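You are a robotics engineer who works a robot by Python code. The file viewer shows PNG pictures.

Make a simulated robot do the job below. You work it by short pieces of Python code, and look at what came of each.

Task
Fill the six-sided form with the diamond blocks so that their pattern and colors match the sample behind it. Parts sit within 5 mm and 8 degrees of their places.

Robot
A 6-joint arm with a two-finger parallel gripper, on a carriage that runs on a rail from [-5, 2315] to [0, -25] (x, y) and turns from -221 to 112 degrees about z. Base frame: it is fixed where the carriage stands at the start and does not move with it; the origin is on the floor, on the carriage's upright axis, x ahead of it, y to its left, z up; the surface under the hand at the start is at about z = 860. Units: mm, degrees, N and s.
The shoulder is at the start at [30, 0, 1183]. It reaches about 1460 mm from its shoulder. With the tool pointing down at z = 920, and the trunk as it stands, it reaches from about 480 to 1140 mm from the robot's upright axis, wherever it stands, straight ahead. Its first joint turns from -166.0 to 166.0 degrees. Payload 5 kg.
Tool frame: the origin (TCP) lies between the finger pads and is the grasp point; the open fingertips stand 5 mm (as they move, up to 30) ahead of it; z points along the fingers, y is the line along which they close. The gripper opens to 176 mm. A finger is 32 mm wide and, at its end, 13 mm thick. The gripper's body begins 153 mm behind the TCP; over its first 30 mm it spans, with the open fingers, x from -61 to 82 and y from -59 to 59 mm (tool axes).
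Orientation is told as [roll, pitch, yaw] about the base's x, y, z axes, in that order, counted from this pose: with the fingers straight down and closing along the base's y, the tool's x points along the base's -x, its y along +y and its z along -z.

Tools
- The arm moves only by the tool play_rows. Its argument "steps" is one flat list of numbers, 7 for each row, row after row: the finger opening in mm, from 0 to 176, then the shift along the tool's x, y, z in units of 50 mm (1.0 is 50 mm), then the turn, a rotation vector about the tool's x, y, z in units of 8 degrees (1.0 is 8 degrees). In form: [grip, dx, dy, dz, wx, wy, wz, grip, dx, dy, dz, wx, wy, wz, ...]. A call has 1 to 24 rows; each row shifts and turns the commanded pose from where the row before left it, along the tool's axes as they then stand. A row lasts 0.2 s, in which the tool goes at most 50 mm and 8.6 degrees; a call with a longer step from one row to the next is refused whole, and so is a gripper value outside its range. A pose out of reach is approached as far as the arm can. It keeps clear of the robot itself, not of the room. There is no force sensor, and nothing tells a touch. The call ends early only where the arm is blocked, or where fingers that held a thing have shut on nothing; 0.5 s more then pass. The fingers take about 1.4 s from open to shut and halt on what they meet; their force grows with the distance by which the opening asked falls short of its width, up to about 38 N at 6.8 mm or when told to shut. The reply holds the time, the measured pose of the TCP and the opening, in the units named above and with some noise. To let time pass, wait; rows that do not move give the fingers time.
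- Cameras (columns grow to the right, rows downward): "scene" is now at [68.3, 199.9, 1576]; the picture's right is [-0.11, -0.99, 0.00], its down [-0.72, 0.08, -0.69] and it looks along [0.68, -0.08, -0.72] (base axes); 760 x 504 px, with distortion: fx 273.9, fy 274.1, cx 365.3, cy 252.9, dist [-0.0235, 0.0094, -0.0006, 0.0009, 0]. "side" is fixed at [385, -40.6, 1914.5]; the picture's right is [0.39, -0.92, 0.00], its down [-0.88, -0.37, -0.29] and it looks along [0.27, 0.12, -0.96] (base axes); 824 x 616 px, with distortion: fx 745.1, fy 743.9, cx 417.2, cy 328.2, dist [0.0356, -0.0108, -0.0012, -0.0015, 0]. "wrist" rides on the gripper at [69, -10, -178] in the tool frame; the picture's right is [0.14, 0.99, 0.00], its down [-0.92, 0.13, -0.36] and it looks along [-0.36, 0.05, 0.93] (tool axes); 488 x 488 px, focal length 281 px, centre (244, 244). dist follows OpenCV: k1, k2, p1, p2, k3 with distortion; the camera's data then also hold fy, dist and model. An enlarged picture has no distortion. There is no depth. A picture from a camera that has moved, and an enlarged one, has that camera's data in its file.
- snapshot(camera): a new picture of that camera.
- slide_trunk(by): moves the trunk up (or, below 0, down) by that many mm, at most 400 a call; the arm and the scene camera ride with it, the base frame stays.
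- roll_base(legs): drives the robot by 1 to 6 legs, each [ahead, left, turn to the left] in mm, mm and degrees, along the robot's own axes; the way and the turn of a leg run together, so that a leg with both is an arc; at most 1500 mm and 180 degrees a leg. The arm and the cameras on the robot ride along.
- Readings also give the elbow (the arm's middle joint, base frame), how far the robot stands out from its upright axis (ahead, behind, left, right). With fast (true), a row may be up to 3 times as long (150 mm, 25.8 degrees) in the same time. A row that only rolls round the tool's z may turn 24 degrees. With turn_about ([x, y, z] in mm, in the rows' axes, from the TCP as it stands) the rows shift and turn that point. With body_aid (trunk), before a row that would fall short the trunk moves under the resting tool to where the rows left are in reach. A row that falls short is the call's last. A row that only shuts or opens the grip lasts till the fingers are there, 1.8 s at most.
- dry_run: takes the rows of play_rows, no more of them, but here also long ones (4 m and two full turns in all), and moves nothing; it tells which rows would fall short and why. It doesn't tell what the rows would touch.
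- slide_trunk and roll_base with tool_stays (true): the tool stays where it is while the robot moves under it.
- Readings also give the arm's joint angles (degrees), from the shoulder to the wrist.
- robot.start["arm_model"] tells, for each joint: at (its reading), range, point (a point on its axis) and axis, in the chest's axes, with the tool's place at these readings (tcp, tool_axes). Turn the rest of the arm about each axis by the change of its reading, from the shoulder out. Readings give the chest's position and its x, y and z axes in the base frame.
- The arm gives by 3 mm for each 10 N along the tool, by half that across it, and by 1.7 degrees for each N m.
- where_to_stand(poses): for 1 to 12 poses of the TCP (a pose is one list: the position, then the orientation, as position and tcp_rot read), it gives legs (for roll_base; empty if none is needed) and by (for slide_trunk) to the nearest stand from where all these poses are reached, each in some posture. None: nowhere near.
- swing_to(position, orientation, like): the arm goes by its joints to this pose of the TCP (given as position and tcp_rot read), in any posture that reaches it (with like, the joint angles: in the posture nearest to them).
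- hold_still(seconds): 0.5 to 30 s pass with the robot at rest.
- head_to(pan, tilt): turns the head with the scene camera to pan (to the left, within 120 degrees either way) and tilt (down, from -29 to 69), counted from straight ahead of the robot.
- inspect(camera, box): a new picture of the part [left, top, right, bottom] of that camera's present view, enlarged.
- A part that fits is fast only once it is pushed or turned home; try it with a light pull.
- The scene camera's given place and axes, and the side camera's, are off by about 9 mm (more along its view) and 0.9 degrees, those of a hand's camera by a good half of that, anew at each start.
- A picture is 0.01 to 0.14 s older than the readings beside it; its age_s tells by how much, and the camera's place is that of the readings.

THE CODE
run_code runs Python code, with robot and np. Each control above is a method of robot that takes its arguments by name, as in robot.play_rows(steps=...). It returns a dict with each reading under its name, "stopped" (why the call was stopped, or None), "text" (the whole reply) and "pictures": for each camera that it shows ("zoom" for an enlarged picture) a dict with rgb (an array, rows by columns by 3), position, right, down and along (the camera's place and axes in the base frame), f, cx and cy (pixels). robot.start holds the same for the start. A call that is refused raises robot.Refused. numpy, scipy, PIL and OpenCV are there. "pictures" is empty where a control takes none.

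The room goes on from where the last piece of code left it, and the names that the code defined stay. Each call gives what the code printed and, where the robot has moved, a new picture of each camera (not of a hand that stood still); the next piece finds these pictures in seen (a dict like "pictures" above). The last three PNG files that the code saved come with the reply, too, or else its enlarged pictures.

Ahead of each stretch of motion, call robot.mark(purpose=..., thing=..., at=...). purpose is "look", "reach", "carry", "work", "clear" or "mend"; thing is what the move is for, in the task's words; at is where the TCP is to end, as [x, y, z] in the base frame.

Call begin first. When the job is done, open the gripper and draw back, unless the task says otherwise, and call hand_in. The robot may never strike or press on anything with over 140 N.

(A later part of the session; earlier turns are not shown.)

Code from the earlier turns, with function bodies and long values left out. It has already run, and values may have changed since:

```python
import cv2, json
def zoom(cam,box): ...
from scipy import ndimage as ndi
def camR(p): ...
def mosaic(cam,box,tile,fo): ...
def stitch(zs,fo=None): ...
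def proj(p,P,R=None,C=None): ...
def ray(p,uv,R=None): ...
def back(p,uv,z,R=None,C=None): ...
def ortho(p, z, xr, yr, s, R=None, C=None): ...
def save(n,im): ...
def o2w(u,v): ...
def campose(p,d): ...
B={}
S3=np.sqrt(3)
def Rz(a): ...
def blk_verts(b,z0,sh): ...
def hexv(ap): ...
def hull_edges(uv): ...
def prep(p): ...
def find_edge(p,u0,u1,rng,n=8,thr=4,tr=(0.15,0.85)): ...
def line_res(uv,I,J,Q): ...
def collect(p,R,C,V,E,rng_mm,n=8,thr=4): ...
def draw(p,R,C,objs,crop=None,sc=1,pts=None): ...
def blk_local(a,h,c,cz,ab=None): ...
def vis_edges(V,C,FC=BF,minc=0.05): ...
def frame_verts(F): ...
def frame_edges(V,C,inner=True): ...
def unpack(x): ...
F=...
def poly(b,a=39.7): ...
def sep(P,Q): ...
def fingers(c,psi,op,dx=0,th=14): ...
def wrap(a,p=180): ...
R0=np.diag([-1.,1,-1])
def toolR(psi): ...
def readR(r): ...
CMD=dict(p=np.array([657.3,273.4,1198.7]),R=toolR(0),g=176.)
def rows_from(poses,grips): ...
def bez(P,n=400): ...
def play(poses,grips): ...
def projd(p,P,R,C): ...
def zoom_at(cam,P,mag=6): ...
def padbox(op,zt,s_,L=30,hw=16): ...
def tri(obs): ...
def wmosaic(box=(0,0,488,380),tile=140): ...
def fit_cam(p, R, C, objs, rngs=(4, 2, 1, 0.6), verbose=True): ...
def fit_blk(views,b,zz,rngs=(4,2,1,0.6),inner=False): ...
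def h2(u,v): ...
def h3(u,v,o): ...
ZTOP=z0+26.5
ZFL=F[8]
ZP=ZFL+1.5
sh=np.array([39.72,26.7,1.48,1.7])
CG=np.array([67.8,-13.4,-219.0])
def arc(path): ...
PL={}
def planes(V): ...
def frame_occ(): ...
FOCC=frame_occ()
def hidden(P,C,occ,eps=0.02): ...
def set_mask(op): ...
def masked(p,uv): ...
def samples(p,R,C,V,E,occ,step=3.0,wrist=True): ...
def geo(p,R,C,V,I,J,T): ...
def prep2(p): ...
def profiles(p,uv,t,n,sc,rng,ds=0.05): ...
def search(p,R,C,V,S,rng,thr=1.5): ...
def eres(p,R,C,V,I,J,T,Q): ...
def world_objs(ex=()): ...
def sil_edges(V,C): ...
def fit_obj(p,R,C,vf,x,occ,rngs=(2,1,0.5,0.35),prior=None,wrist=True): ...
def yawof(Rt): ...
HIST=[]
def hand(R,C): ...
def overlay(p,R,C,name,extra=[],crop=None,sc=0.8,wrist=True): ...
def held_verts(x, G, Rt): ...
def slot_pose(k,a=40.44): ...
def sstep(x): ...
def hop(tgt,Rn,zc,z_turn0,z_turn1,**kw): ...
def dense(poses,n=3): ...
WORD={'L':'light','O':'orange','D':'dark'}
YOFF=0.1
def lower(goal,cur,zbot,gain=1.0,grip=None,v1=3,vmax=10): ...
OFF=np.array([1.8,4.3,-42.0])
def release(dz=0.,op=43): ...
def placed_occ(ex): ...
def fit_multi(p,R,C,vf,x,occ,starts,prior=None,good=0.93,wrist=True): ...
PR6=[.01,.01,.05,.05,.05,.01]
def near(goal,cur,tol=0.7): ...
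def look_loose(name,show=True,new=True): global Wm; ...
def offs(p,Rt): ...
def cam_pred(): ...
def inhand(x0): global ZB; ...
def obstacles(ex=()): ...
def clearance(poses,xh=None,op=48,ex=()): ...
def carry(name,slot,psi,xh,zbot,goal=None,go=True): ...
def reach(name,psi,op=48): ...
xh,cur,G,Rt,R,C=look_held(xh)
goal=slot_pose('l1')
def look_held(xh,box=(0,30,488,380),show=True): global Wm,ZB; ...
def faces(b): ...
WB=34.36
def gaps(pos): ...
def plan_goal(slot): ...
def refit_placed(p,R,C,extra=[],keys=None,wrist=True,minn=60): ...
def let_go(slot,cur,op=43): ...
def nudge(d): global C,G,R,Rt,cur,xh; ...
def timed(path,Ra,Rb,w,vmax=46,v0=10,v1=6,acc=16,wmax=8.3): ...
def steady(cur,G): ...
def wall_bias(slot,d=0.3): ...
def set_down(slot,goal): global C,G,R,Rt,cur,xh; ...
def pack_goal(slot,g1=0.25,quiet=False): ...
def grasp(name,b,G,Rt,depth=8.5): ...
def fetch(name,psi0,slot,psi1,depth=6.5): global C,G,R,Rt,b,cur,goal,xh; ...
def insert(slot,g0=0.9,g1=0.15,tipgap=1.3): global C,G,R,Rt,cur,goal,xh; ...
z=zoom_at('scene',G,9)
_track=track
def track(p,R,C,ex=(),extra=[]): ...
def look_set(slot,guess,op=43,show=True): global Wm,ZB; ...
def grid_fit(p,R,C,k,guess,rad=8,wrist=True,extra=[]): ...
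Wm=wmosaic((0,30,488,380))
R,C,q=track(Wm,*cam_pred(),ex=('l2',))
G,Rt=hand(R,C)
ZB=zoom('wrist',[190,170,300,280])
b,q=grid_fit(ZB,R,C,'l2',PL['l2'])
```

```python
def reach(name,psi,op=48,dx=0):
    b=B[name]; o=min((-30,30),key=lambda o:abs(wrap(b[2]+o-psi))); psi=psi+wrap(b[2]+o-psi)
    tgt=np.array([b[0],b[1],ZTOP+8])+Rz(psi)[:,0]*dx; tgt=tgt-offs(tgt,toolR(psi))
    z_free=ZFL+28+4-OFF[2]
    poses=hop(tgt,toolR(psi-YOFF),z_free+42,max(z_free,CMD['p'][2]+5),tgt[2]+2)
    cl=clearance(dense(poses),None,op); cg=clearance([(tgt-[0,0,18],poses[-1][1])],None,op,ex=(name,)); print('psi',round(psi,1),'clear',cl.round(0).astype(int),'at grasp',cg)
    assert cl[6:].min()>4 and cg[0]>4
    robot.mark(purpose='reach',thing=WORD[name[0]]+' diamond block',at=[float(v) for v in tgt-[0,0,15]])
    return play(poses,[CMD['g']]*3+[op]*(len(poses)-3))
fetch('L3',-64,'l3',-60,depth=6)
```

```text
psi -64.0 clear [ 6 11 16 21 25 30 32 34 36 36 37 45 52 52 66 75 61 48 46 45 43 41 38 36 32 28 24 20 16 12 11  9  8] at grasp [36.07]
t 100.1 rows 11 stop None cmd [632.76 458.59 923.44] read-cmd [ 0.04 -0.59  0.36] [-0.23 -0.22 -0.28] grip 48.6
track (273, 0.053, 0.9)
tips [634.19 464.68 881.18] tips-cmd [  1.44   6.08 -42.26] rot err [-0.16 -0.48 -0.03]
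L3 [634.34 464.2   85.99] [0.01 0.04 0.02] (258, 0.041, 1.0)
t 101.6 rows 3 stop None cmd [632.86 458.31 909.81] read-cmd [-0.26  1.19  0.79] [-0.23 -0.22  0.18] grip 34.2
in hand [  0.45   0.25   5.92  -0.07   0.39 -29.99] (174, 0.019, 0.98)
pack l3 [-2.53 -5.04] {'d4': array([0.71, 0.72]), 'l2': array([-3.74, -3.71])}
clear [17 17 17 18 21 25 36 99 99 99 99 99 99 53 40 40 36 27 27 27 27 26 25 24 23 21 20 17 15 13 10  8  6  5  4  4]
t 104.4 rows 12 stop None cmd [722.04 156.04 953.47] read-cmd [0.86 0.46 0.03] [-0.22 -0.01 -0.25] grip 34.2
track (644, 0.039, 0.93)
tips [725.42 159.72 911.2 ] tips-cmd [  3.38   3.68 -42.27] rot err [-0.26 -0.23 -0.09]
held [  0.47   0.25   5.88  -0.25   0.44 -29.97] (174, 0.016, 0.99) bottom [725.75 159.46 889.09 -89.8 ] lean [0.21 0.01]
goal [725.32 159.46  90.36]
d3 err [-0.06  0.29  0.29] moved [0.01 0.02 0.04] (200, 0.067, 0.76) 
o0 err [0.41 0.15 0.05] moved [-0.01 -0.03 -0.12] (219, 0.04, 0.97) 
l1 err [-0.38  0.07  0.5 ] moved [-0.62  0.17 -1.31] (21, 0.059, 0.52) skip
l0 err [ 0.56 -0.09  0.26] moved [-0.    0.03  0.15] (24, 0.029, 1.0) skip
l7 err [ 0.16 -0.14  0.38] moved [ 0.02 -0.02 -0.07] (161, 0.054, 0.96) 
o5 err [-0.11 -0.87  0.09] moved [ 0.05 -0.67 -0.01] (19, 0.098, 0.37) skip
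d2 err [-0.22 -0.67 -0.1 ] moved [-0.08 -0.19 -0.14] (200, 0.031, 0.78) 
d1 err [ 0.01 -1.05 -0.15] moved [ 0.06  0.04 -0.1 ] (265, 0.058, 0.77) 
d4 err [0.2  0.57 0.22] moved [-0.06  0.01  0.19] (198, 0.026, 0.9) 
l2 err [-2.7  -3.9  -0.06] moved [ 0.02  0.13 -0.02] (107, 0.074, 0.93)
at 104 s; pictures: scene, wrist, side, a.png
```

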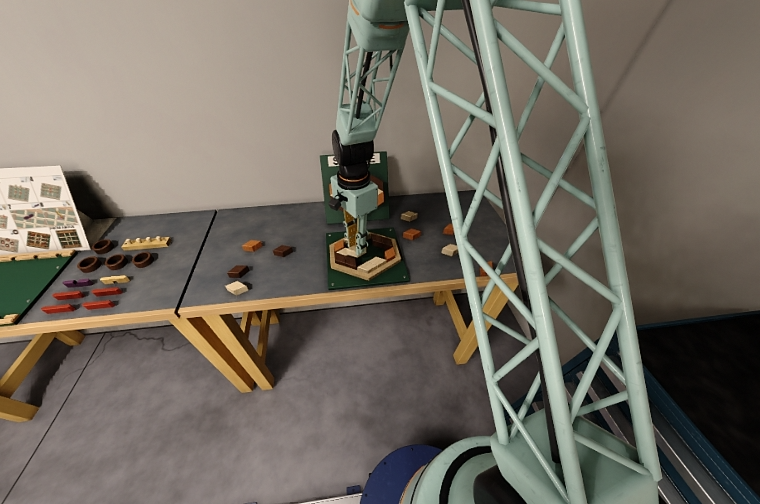

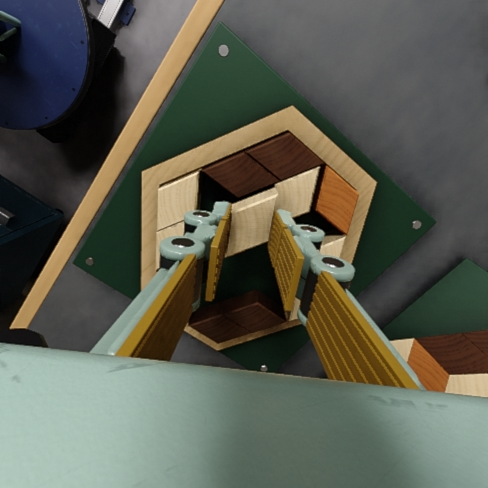

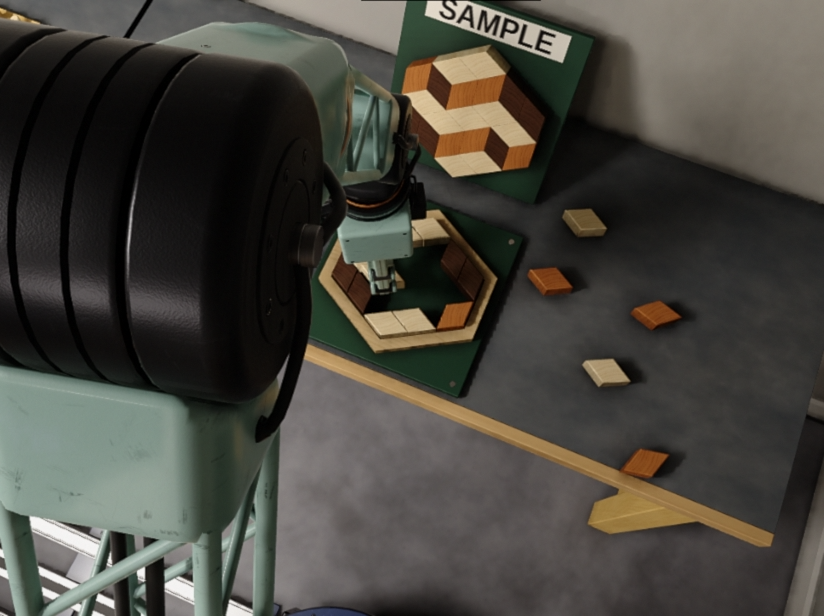

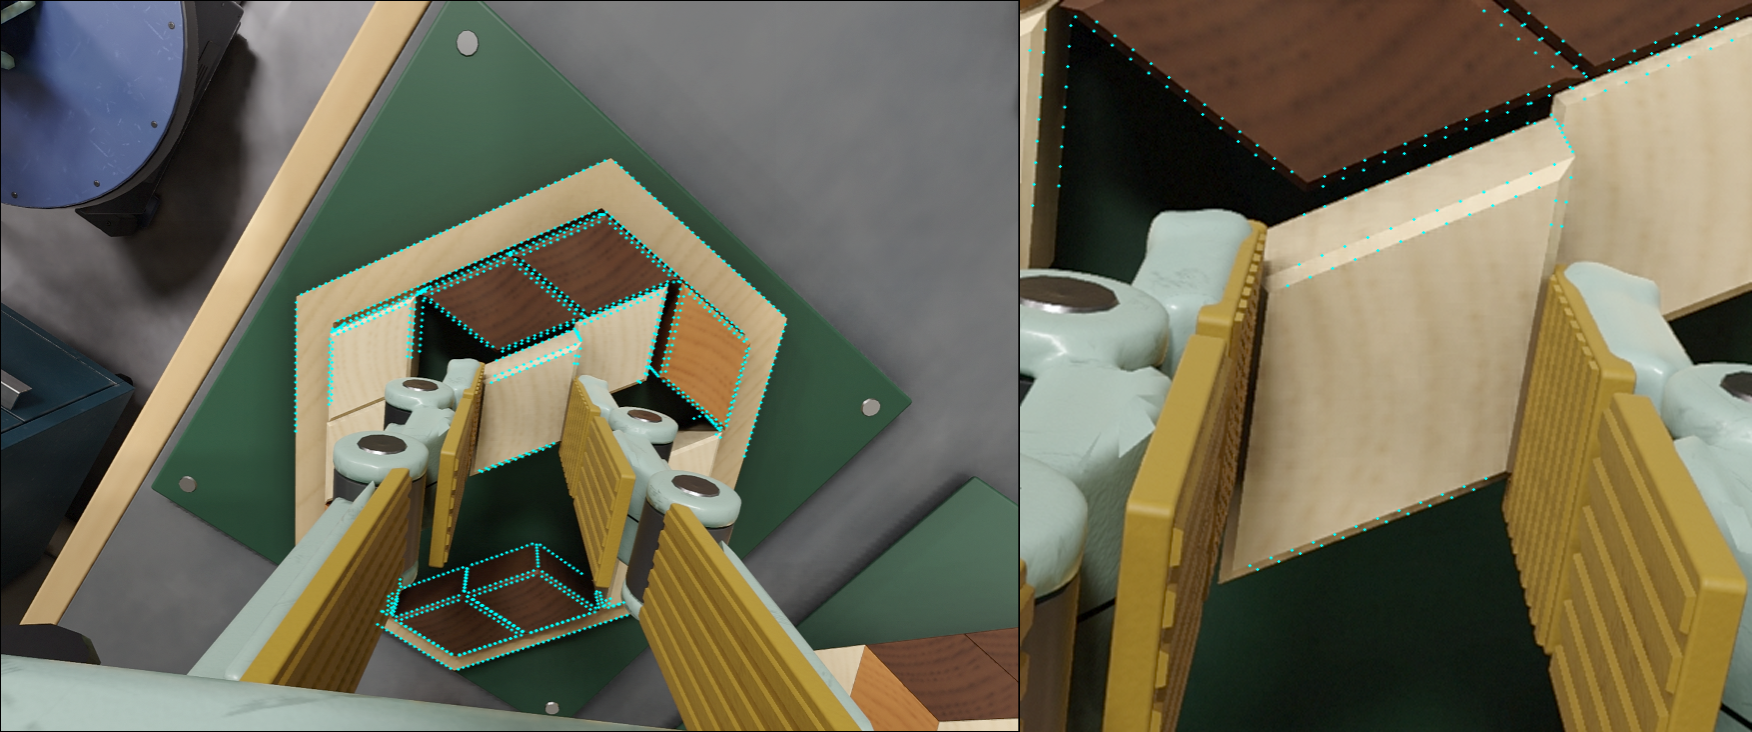

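```python
ga=pack_goal('l3',1.0); l2old=PL['l2'].copy()
u=Rz(60+F[2])[:,0]; nrm=Rz(30+F[2])[:2,0]
gap=(PL['o0'][:2]-PL['l2'][:2])@nrm-WB; print('gap',gap)
PL['l2']=l2old+u*(gap-0.1)/(S3/2)
goal=pack_goal('l3',0.55); gb=goal+u*0.55/(S3/2)
c=steady(cur,G); dz=(ZFL+28+1.5)-(G[2]+c[2]-cur[2]); da=(ga-c[:3])[:2]; db=(gb-ga)[:2]; print(da,db,dz)
p0=CMD['p']; zz=np.linspace(0,-12,100); w=1-(1-np.clip(-zz/3.5,0,1))**2
path=np.vstack([p0+np.c_[w[:,None]*da,zz],bez([p0+np.r_[da,-12],p0+np.r_[da,dz],p0+np.r_[da+db,dz]],200)[1:]])
poses=timed(path,CMD['R'],Rz(wrap(goal[2]-cur[3]))@CMD['R'],np.r_[w,np.ones(199)],vmax=7,v0=2.5,v1=4,acc=3)
poses+=[(poses[-1][0]-u*0.8,poses[-1][1])]*2
play(poses,30)
xh,cur,G,Rt,R,C=look_held(xh); print('goal',goal)
refit_placed(Wm,R,C,[held_verts(xh,G,Rt)],keys=['l2','d3','d4','o0'])
print('gaps',(PL['o0'][:2]-PL['l2'][:2])@nrm-WB,(PL['l2'][:2]-cur[:2])@nrm-WB)
```

```text
pack l3 [-2.53 -4.9 ] {'d4': array([0.73, 0.88]), 'l2': array([-3.67, -3.63])}
gap 5.39261704244111
pack l3 [0.49 1.31] {'d4': array([0.73, 0.88]), 'l2': array([1.62, 1.66])}
[-0.27  0.15] [3.33 6.76] -23.901729643814065
t 106.2 rows 8 stop None cmd [724.71 162.25 929.57] read-cmd [ 0.89 -1.25  0.23] [ 0.27 -0.07  0.18] grip 34.2
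track (609, 0.034, 0.95)
tips [728.2  166.18 887.59] tips-cmd [  3.49   3.93 -41.98] rot err [ 0.24 -0.23  0.24]
held [  0.51   0.27   5.69   0.58   0.43 -29.87] (139, 0.032, 1.0) bottom [728.92 166.3  865.28 -89.2 ] lean [-0.51 -0.91]
goal [728.34 165.81  90.36]
l2 err [0.54 1.23 0.26] moved [ 0.22 -0.19  0.32] (105, 0.031, 0.74) 
d3 err [-0.07  0.29  0.24] moved [-0.    0.   -0.05] (200, 0.054, 0.87) 
d4 err [0.14 0.55 0.27] moved [-0.06 -0.02  0.05] (173, 0.033, 0.99) 
o0 err [0.4  0.21 0.03] moved [-0.01  0.06 -0.02] (145, 0.031, 1.0) 
gaps 0.02884014924467948 -0.08347199551872109
at 106 s; pictures: scene, wrist, side, a.png
```

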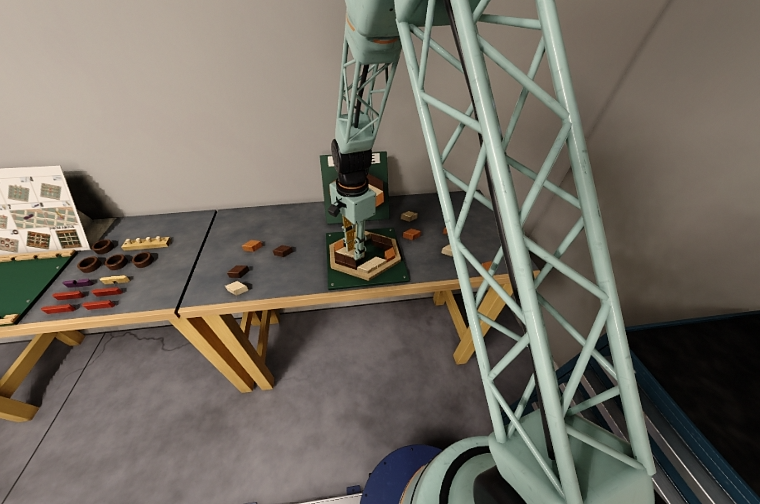

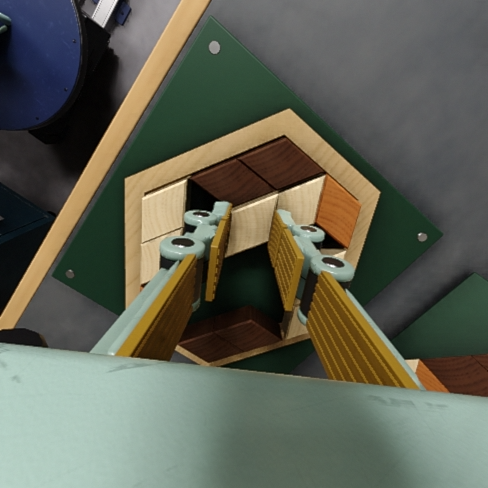

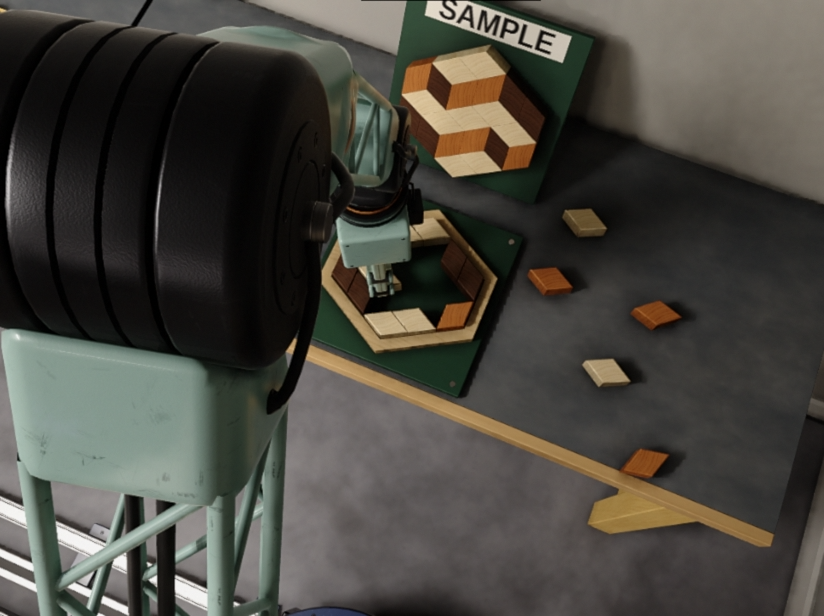

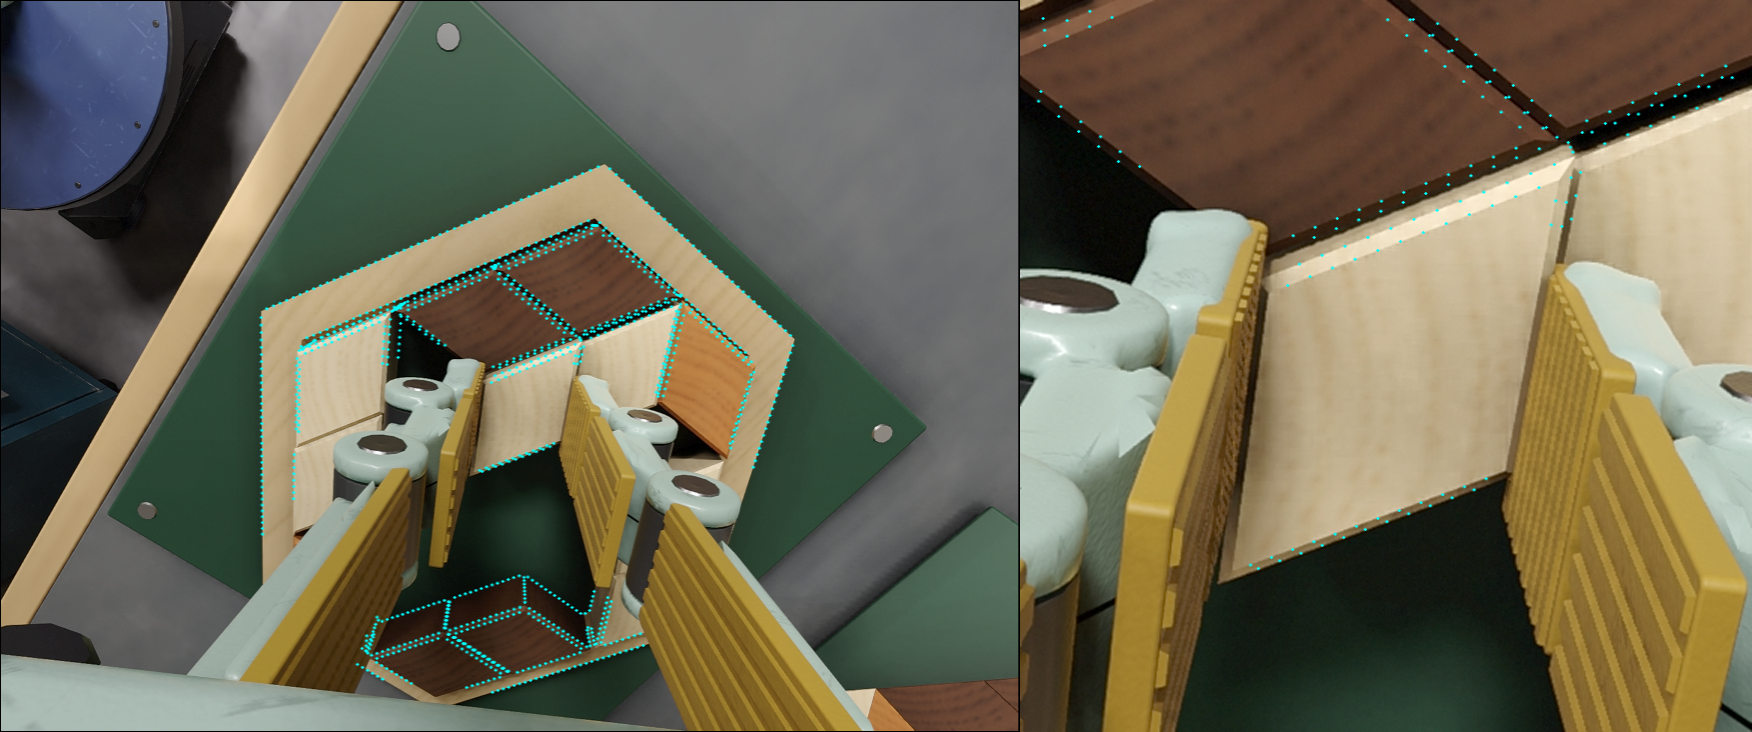

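```python
def look_set(slot,guess,op=43,show=True):
    global Wm,ZB
    set_mask(op); PL[slot]=np.array(guess,float)
    Wm=wmosaic((0,30,488,380)); R,C,q=track(Wm,*cam_pred(),ex=(slot,)); print('track',q); G,Rt=hand(R,C)
    ZB=zoom('wrist',[195,170,305,280]); set_mask(op+4)
    b,q=grid_fit(ZB,R,C,slot,guess,6); PL[slot]=b
    Gz=np.r_[b[:2],ZFL+28]
    x6,q6=fit_obj(ZB,R,C,lambda x:held_verts(x,Gz,R0),[0,0,0,0,0,b[2]],placed_occ(slot),rngs=(0.6,0.35),prior=PR6); print('free fit',x6,q6)
    e=b-slot_pose(slot); e[2]=wrap(e[2]); print(slot,'err',e,'from release',b-guess,q); set_mask(op)
    if show: save('b.png',np.hstack([cv2.resize(overlay(Wm,R,C,None,[],None,0.6),(1020,732)),overlay(ZB,R,C,None,[],None,1.5)]))
    assert abs(x6[2])<1.2
    return q,R,C
def let_go(slot,cur,op=43,ease=None):
    robot.mark(purpose='clear',thing=WORD[slot[0].upper()]+' diamond block',at=[float(v) for v in CMD['p']])
    if ease is None: release(0,op)
    else: play([(CMD['p']+ease,CMD['R'])]*3,[CMD['g']]*2+[op])
    q,R,C=look_set(slot,cur[[0,1,3]],op); assert q[2]>0.75
    refit_placed(Wm,R,C,keys=[k for k in PL if k!=slot and np.linalg.norm((PL[k]-PL[slot])[:2])<60] or [slot],minn=100)
let_go('l3',cur,ease=-u*0.6)
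```

```text
t 107.1 rows 3 stop None cmd [724.41 161.73 929.57] read-cmd [ 1.19 -0.63  0.23] [ 0.14 -0.04  0.18] grip 43.3
track (614, 0.03, 0.96)
tips [728.22 166.21 887.59] tips-cmd [  3.81   4.47 -41.98] rot err [ 0.2  -0.21  0.26]
free fit [ -0.03   0.02   0.11  -0.04  -0.22 -90.54] (203, 0.049, 1.0)
l3 err [ 0.31  0.81 -0.9 ] from release [-0.76 -0.99 -1.34] (205, 0.055, 1.0)
d3 err [-0.07  0.29  0.24] moved [-0.  0. -0.] (200, 0.053, 0.87) 
d4 err [0.15 0.55 0.23] moved [ 0.02  0.   -0.03] (179, 0.027, 0.94) 
l2 err [0.55 1.23 0.29] moved [0.01 0.01 0.03] (158, 0.054, 0.79)
at 107 s; pictures: scene, wrist, side, b.png
```

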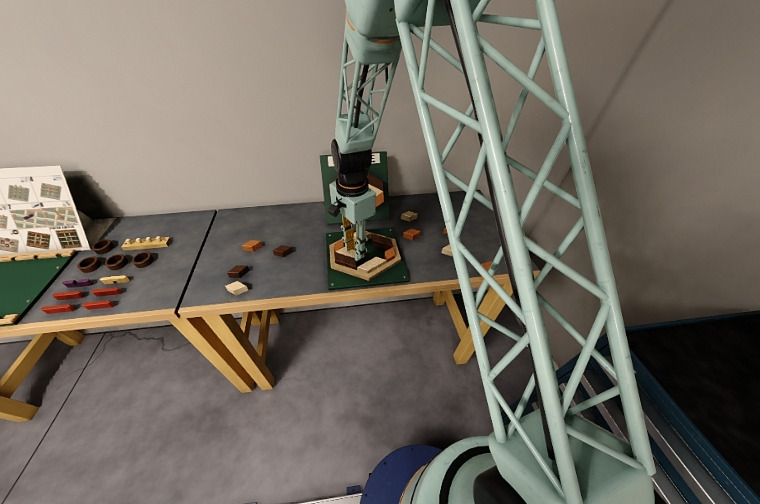

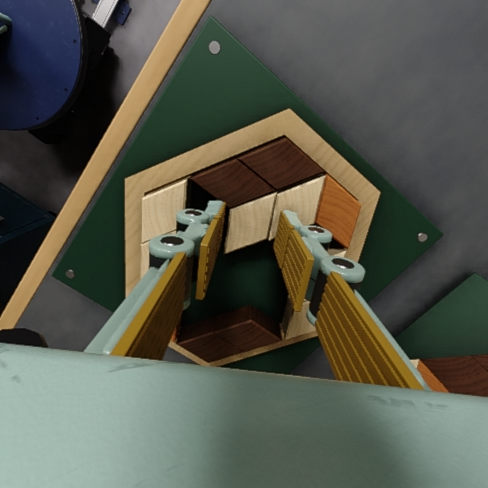

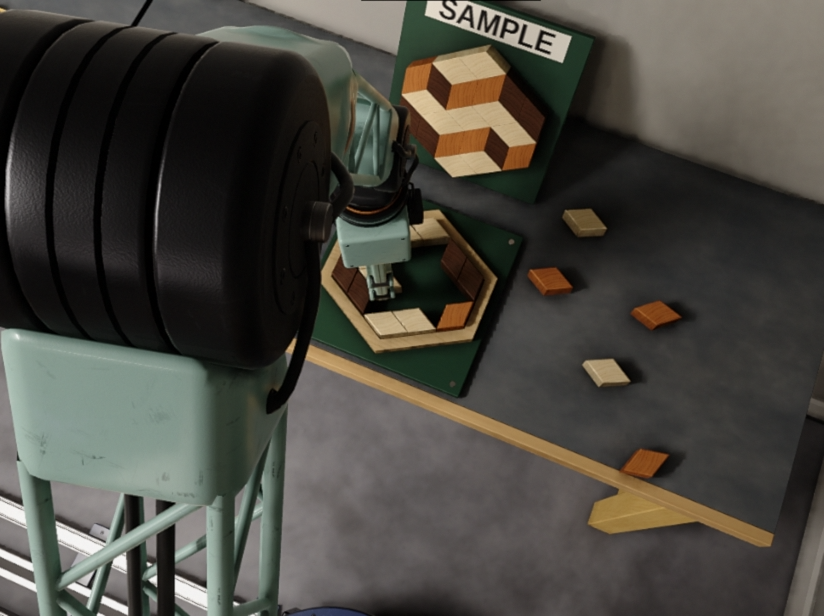

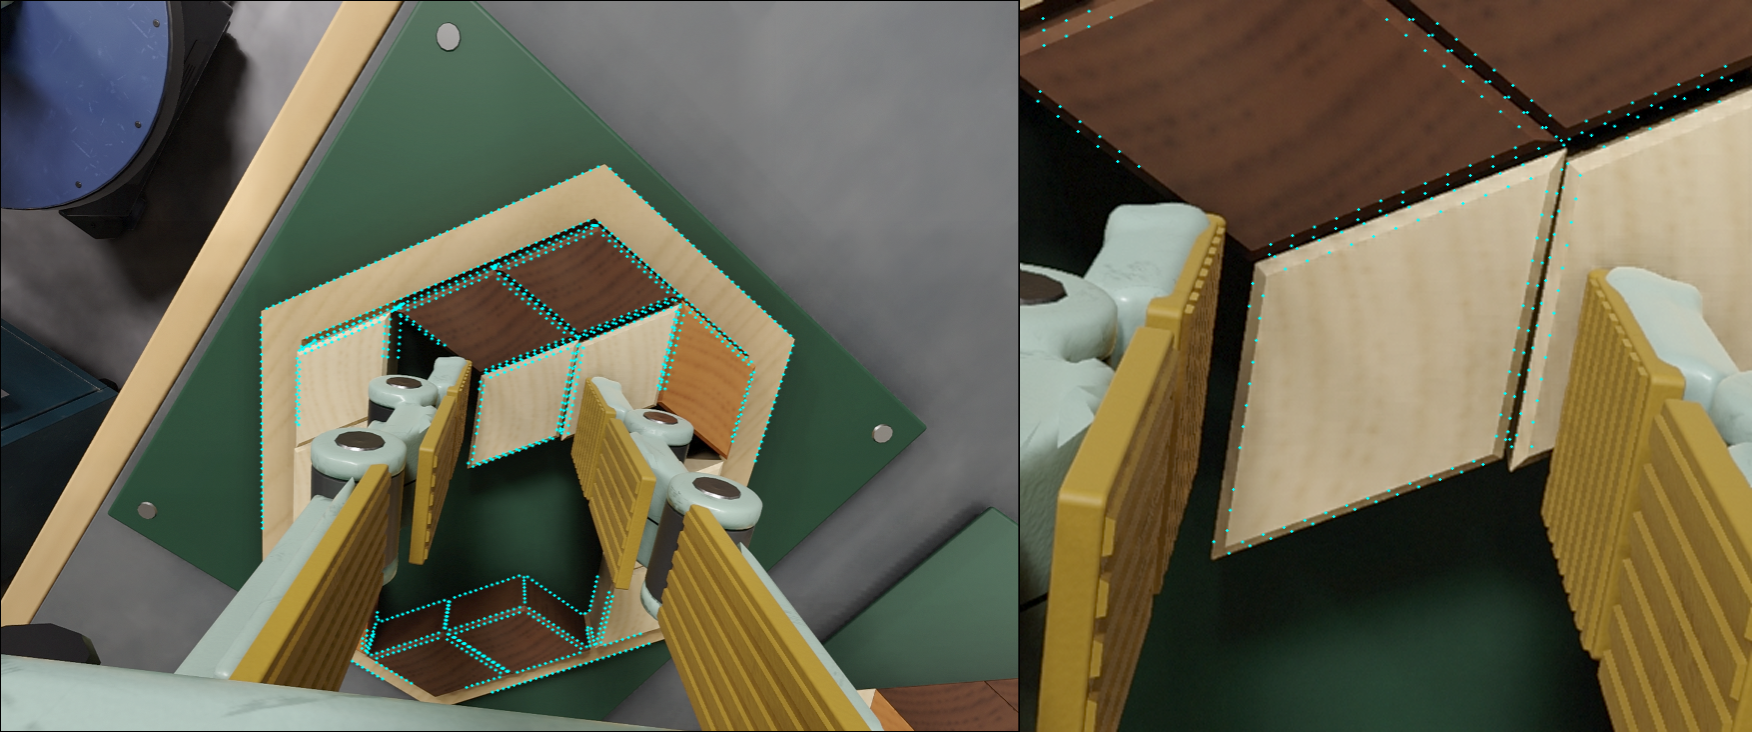

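```python
fetch('L2',-66,'l4',-60,depth=8.5)
```

```text
psi -65.7 clear [ 7 12 17 21 25 28 30 32 34 35 36 37 43 52 52 65 80 70 66 62 58 63 71 57 45 43 42 39 37 35 31 28 24 20 17 13 11 10  8] at grasp [11.62]
t 110.2 rows 13 stop None cmd [644.68 553.65 923.75] read-cmd [0.02 0.15 0.65] [-0.08  0.18  0.43] grip 48.6
track (120, 0.036, 0.97)
tips [645.99 560.66 880.8 ] tips-cmd [  1.31   7.01 -42.95] rot err [-0.11 -0.15  0.45]
L2 [646.21 560.29  84.27] [0.01 0.01 0.  ] (258, 0.048, 0.98)
t 111.8 rows 4 stop None cmd [644.83 553.42 907.82] read-cmd [ 0.47 -1.32  1.08] [-0.04  0.09  0.19] grip 33.9
in hand [  0.26   0.25   8.3    0.11   0.23 -29.79] (172, 0.022, 0.99)
pack l4 [ 0.12 -0.2 ] {'l3': array([0.64, 1.27])}
clear [17 17 17 19 24 32 36 41 45 49 58 68 67 59 63 66 69 73 59 44 41 32 27 27 27 26 26 25 24 23 22 21 19 17 15 13 11  8  6  5  4  4]
t 114.9 rows 14 stop None cmd [744.9  125.89 951.18] read-cmd [ 0.5  -1.09  1.32] [ 0.    0.   -0.25] grip 33.9
track (730, 0.032, 0.95)
tips [747.28 128.46 911.09] tips-cmd [  2.38   2.57 -40.08] rot err [ 0.06 -0.15  0.04]
held [  0.24   0.24   8.41   0.2    0.44 -29.73] (172, 0.027, 1.0) bottom [747.64 128.63 891.5  -89.64] lean [-0.11 -0.54]
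goal [748.41 129.41  90.36]
d3 err [-0.11  0.26  0.24] moved [-0.04 -0.03  0.01] (200, 0.055, 0.87) 
o0 err [0.4  0.2  0.03] moved [-0.   -0.01  0.01] (196, 0.025, 0.98) 
l1 err [ 0.23 -0.03  1.8 ] moved [-0.01  0.07 -0.01] (163, 0.028, 0.88) 
l7 err [ 0.13 -0.15  0.46] moved [-0.03 -0.    0.08] (258, 0.058, 0.9) 
l8 err [-0.34 -0.35  0.1 ] moved [-0.    0.01 -0.02] (162, 0.039, 0.78) 
d2 err [-0.16 -0.64  0.14] moved [0.06 0.03 0.24] (146, 0.083, 0.63) skip
d1 err [ 0.02 -1.02 -0.12] moved [0.02 0.04 0.03] (216, 0.05, 0.77) 
d4 err [0.16 0.57 0.26] moved [0.   0.02 0.03] (200, 0.023, 0.93) 
l2 err [0.99 0.45 0.34] moved [ 0.44 -0.78  0.05] (204, 0.047, 0.78) 
l3 err [ 0.32  0.78 -0.93] moved [ 0.02 -0.02 -0.02] (198, 0.045, 0.99)
at 115 s; pictures: scene, wrist, side, a.png
```

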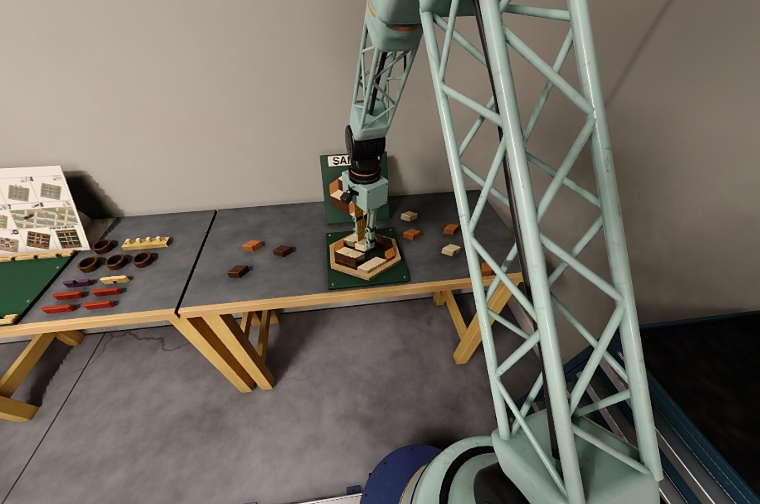

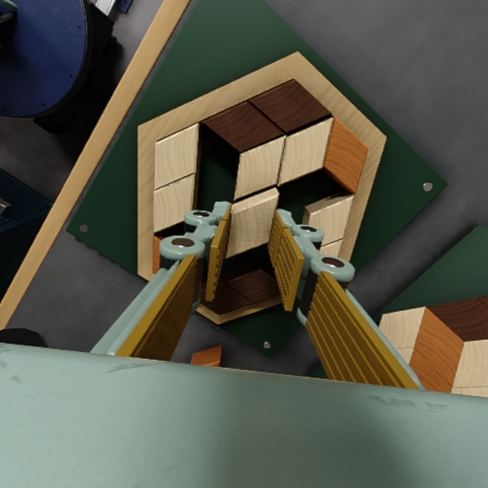

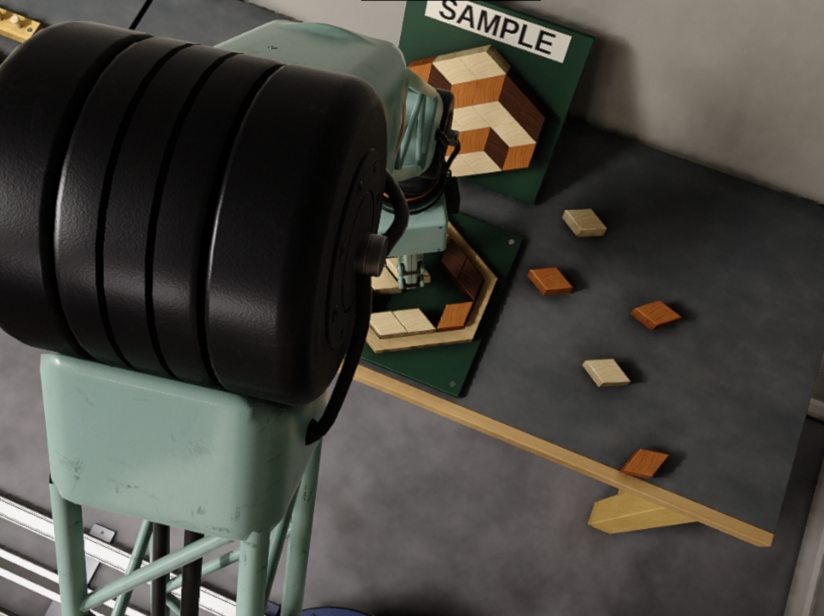

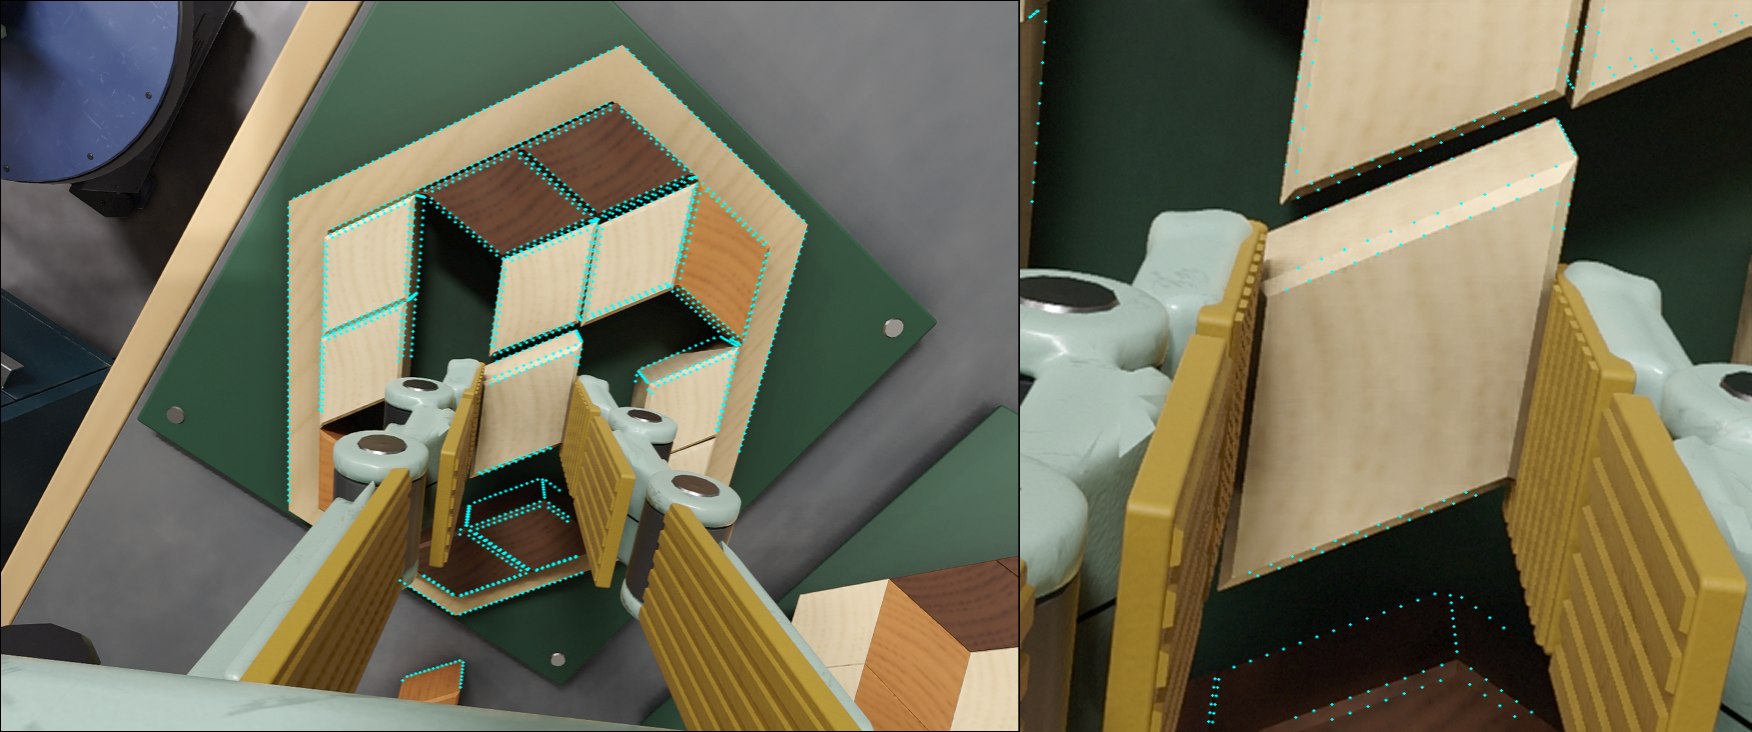

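```python
goal=pack_goal('l4',0.45); goal[:2]+=u[:2]*(-0.25)
set_down('l4',goal)
fetch('D0',-53,'d0',-120,depth=6.5)
```

```text
pack l4 [-0.19  0.32] {'l3': array([0.61, 1.25])}
shift [  0.12   0.75 -31.7 ] -0.0009096922051412548
t 116.3 rows 5 stop None cmd [745.02 126.64 919.48] read-cmd [0.08 0.16 0.82] [ 0.09  0.05 -0.25] grip 33.9
track (722, 0.033, 0.93)
tips [748.25 131.08 878.29] tips-cmd [  3.22   4.43 -41.19] rot err [ 0.08 -0.12 -0.  ]
held [  0.52   0.37   7.26   0.19  -0.8  -29.91] (132, 0.043, 1.0) bottom [749.14 130.55 857.55 -89.87] lean [-0.68  0.52]
goal [747.98 129.71  90.36]
Traceback (most recent call last):
  File "code47", line 3, in <module>
    set_down('l4',goal)
    ~~~~~~~~^^^^^^^^^^^
  File "code35", line 18, in set_down
    assert near(goal,cur,0.9) and cur[2]<ZFL+2
           ^^^^^^^^^^^^^^^^^^^^^^^^^^^^^^^^^^^
AssertionError
at 116 s; pictures: scene, wrist, side, a.png
```

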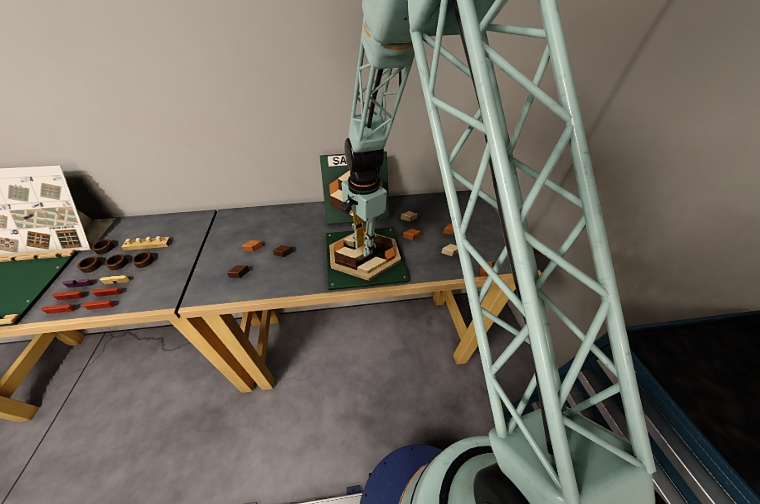

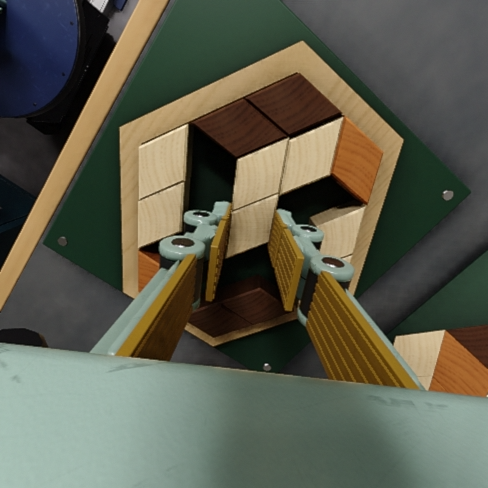

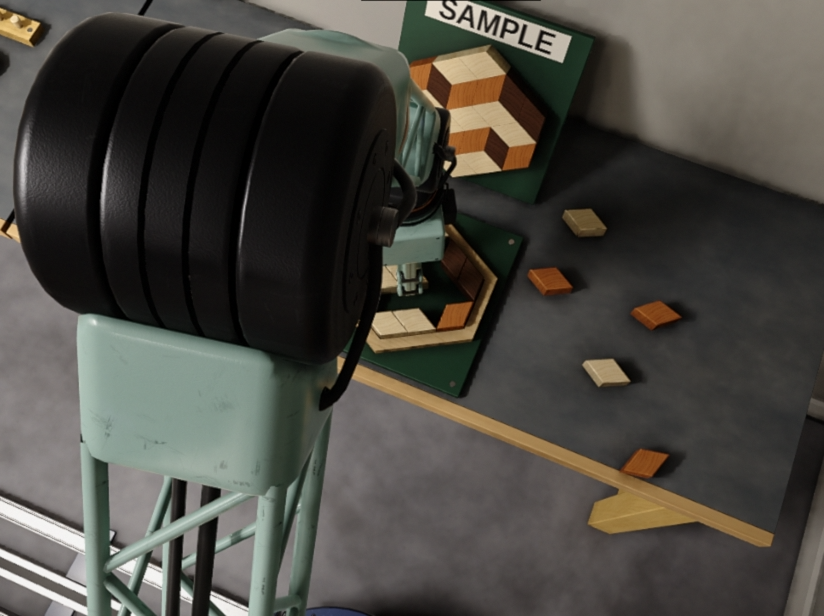

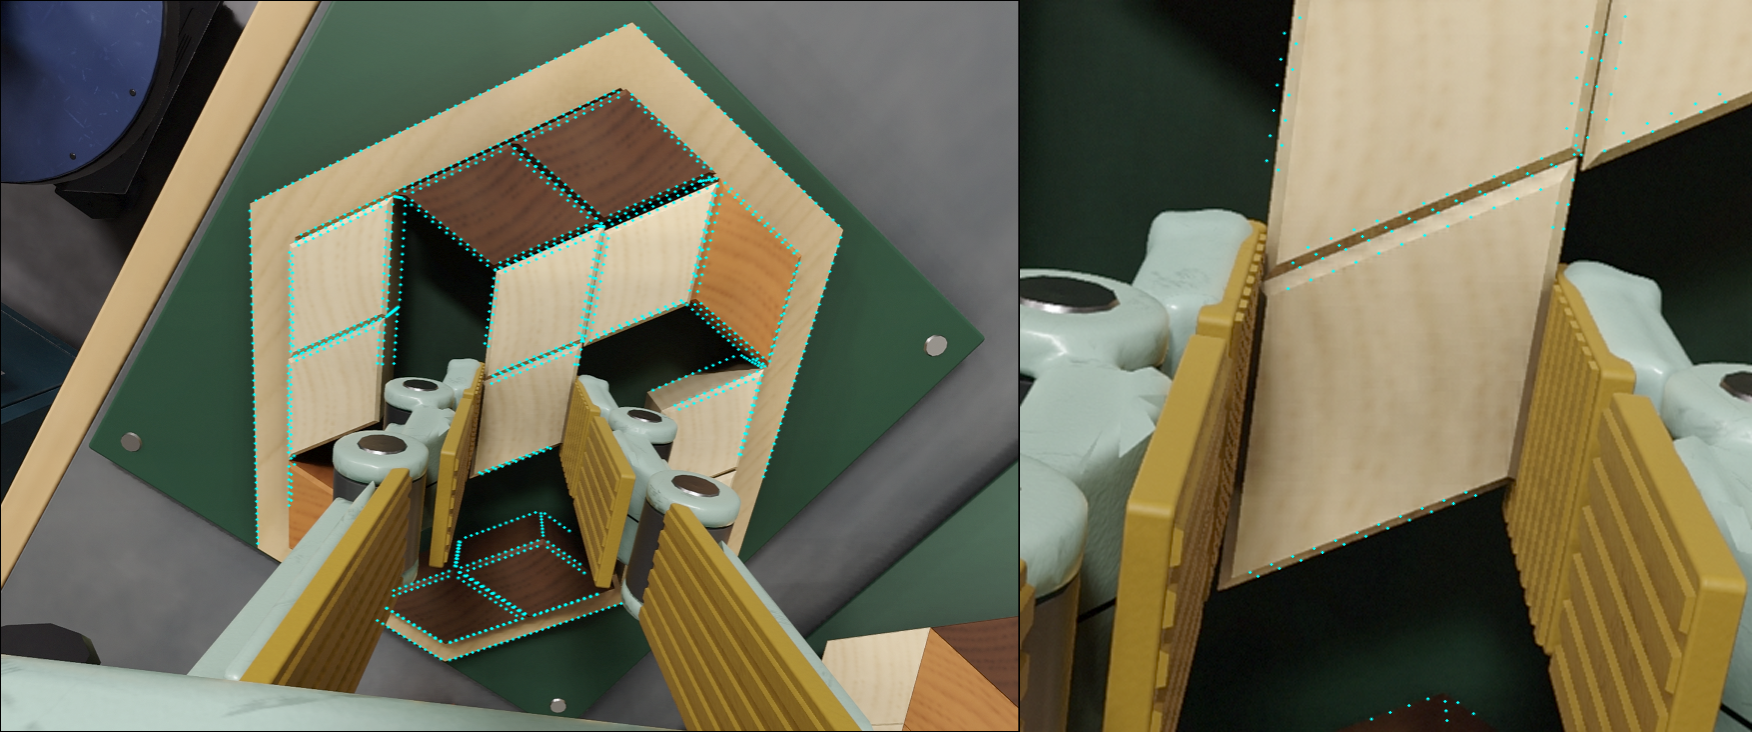

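```python
def look_held(xh,box=(0,30,488,380),show=True,keep=False):
    global Wm,ZB
    set_mask(34)
    Wm=wmosaic(box); R,C=cam_pred(); hv=held_verts(xh,C-CMD['R']@CG,CMD['R'])
    R,C,q=track(Wm,R,C,extra=[hv]); print('track',q); assert q[2]>0.78; G,Rt=hand(R,C)
    ZB=zoom('wrist',[195,170,305,280]); set_mask(38)
    xn,q=fit_multi(ZB,R,C,lambda x:held_verts(x,G,Rt),xh,placed_occ(None),[(0,),(-1,),(1,)],PR6,good=0.85); set_mask(34)
    dpx=np.abs(proj(ZB,held_verts(xn,G,Rt)[4:],R,C)-proj(ZB,held_verts(xh,G,Rt)[4:],R,C)).max()*222/ZB['f']
    if not(keep and dpx<0.5): xh=xn
    V=held_verts(xh,G,Rt); d=V[0]-V[2]+V[4]-V[6]; n=V[8:].mean(0)-V[:4].mean(0); n/=np.linalg.norm(n)
    cur=np.r_[V[:4].mean(0)-1.5*n,np.degrees(np.arctan2(d[1],d[0]))]
    print('held',xh,q,'slip',round(dpx,2),'bottom',cur,'lean',np.degrees(n[:2]))
    if show: save('a.png',np.hstack([cv2.resize(overlay(Wm,R,C,None,[V],None,0.6),(1020,732)),overlay(ZB,R,C,None,[V],None,1.5)]))
    assert q[2]>0.65
    return xh,cur,G,Rt,R,C
xh=np.array([0.24,0.24,8.41,0.1,0.3,-29.73])
play([(CMD['p']-u*1.9+[0,0,0.2],CMD['R'])]*2,30)
xh,cur,G,Rt,R,C=look_held(xh,keep=True); print(goal); HIST.pop()
assert near(goal,cur,0.9)
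let_go('l4',cur); HIST.pop()
fetch('D0',-53,'d0',-120,depth=6.5)
```

```text
t 116.9 rows 2 stop None cmd [744.08 124.99 919.68] read-cmd [1.02 0.31 1.62] [ 0.09  0.05 -0.25] grip 33.9
track (727, 0.033, 0.93)
tips [747.48 129.63 878.56] tips-cmd [  3.4    4.64 -41.12] rot err [ 0.11 -0.17  0.02]
held [  0.24   0.24   8.41   0.1    0.3  -29.73] (130, 0.052, 1.0) slip 0.11 bottom [747.83 129.74 858.97 -89.66] lean [-0.1  -0.42]
[747.98 129.71  90.36]
t 117.7 rows 1 stop None cmd [744.08 124.99 919.68] read-cmd [1.12 0.31 1.72] [ 0.09  0.05 -0.25] grip 43.1
track (723, 0.031, 0.93)
tips [747.54 129.56 878.54] tips-cmd [  3.45   4.57 -41.13] rot err [ 0.1  -0.14 -0.  ]
free fit [ -0.06   0.08   0.34   0.08   0.04 -89.74] (216, 0.047, 1.0)
l4 err [-0.39 -0.12 -0.11] from release [ 0.07 -0.25 -0.09] (216, 0.046, 1.0)
l3 err [ 0.6   1.4  -0.12] moved [0.27 0.62 0.8 ] (200, 0.044, 1.0) 
psi -53.5 clear [-1  2  8 14 19 25 28 31 33 34 35 37 37 37 37 37 36 40 46 45 44 41 39 36 32 28 25 21 17 13 11 10  8] at grasp [54.55]
t 120.3 rows 11 stop None cmd [796.8  418.43 923.98] read-cmd [ 0.9   0.87 -0.08] [ 0.    0.   -0.11] grip 48.7
track (319, 0.062, 0.96)
tips [799.61 425.16 881.86] tips-cmd [  2.81   6.72 -42.12] rot err [ 0.04 -0.14 -0.02]
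D0 [799.55 424.56  96.83] [ 0.09 -0.08  0.33] (258, 0.027, 0.91)
t 121.5 rows 3 stop None cmd [796.8  418.06 909.5 ] read-cmd [ 0.    0.74 -0.  ] [-0.12  0.16 -0.06] grip 33.9
in hand [  0.18   0.32   6.55   0.08   0.27 -29.66] (174, 0.021, 1.0)
pack d0 [ 0.12 -0.14] {'o0': array([0.85, 0.88]), 'l2': array([-0.15,  0.08]), 'l1': array([-0.05,  1.19])}
clear [61 61 61 64 99 99 99 99 99 99 76 66 56 47 39 40 36 27 27 27 27 27 26 26 24 23 21 18 16 13 11  8  6  5  4  4]
t 124.6 rows 12 stop None cmd [774.52 177.94 952.93] read-cmd [-2.12  0.96 -0.03] [-0.14 -0.04 -0.22] grip 33.9
track (606, 0.044, 0.97)
tips [777.33 182.74 911.91] tips-cmd [  2.81   4.8  -41.02] rot err [-0.12 -0.12 -0.06]
held [  0.11   0.24   6.82  -0.07   0.35 -29.74] (174, 0.017, 0.95) slip 0.12 bottom [ 777.58  182.63  890.74 -149.88] lean [-0.23 -0.21]
goal [778.41 182.19  30.36]
d3 err [-0.03  0.29  0.28] moved [0.08 0.02 0.03] (136, 0.04, 0.94) 
o0 err [ 0.41  0.19 -0.  ] moved [ 0.01 -0.01 -0.03] (191, 0.038, 0.99) 
l1 err [ 0.25 -0.15  1.69] moved [ 0.03 -0.12 -0.11] (52, 0.067, 1.0) skip
l0 err [0.55 0.01 0.12] moved [-0.01  0.13  0.01] (47, 0.03, 0.83) skip
l7 err [-0.3   0.88  0.68] moved [-0.42  1.03  0.22] (14, 0.114, 0.5) skip
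l8 err [-0.26 -0.44 -0.11] moved [ 0.08 -0.09 -0.21] (150, 0.06, 0.8) 
o5 err [-0.18 -0.24  0.05] moved [-0.02 -0.04 -0.05] (243, 0.021, 0.95) 
d2 err [-0.16 -0.46  0.07] moved [0.06 0.21 0.17] (145, 0.044, 0.88) 
d1 err [ 0.21 -0.65  0.11] moved [0.18 0.37 0.23] (37, 0.039, 0.92) skip
l2 err [0.91 0.57 0.36] moved [-0.09  0.12  0.02] (82, 0.027, 0.89) skip
l3 err [0.74 0.72 0.04] moved [ 0.14 -0.68  0.16] (9, 0.008, 0.89) skip
l4 err [-0.32 -0.21 -0.28] moved [ 0.07 -0.09 -0.17] (189, 0.058, 0.86)
at 125 s; pictures: scene, wrist, side, b.png, a.png
```

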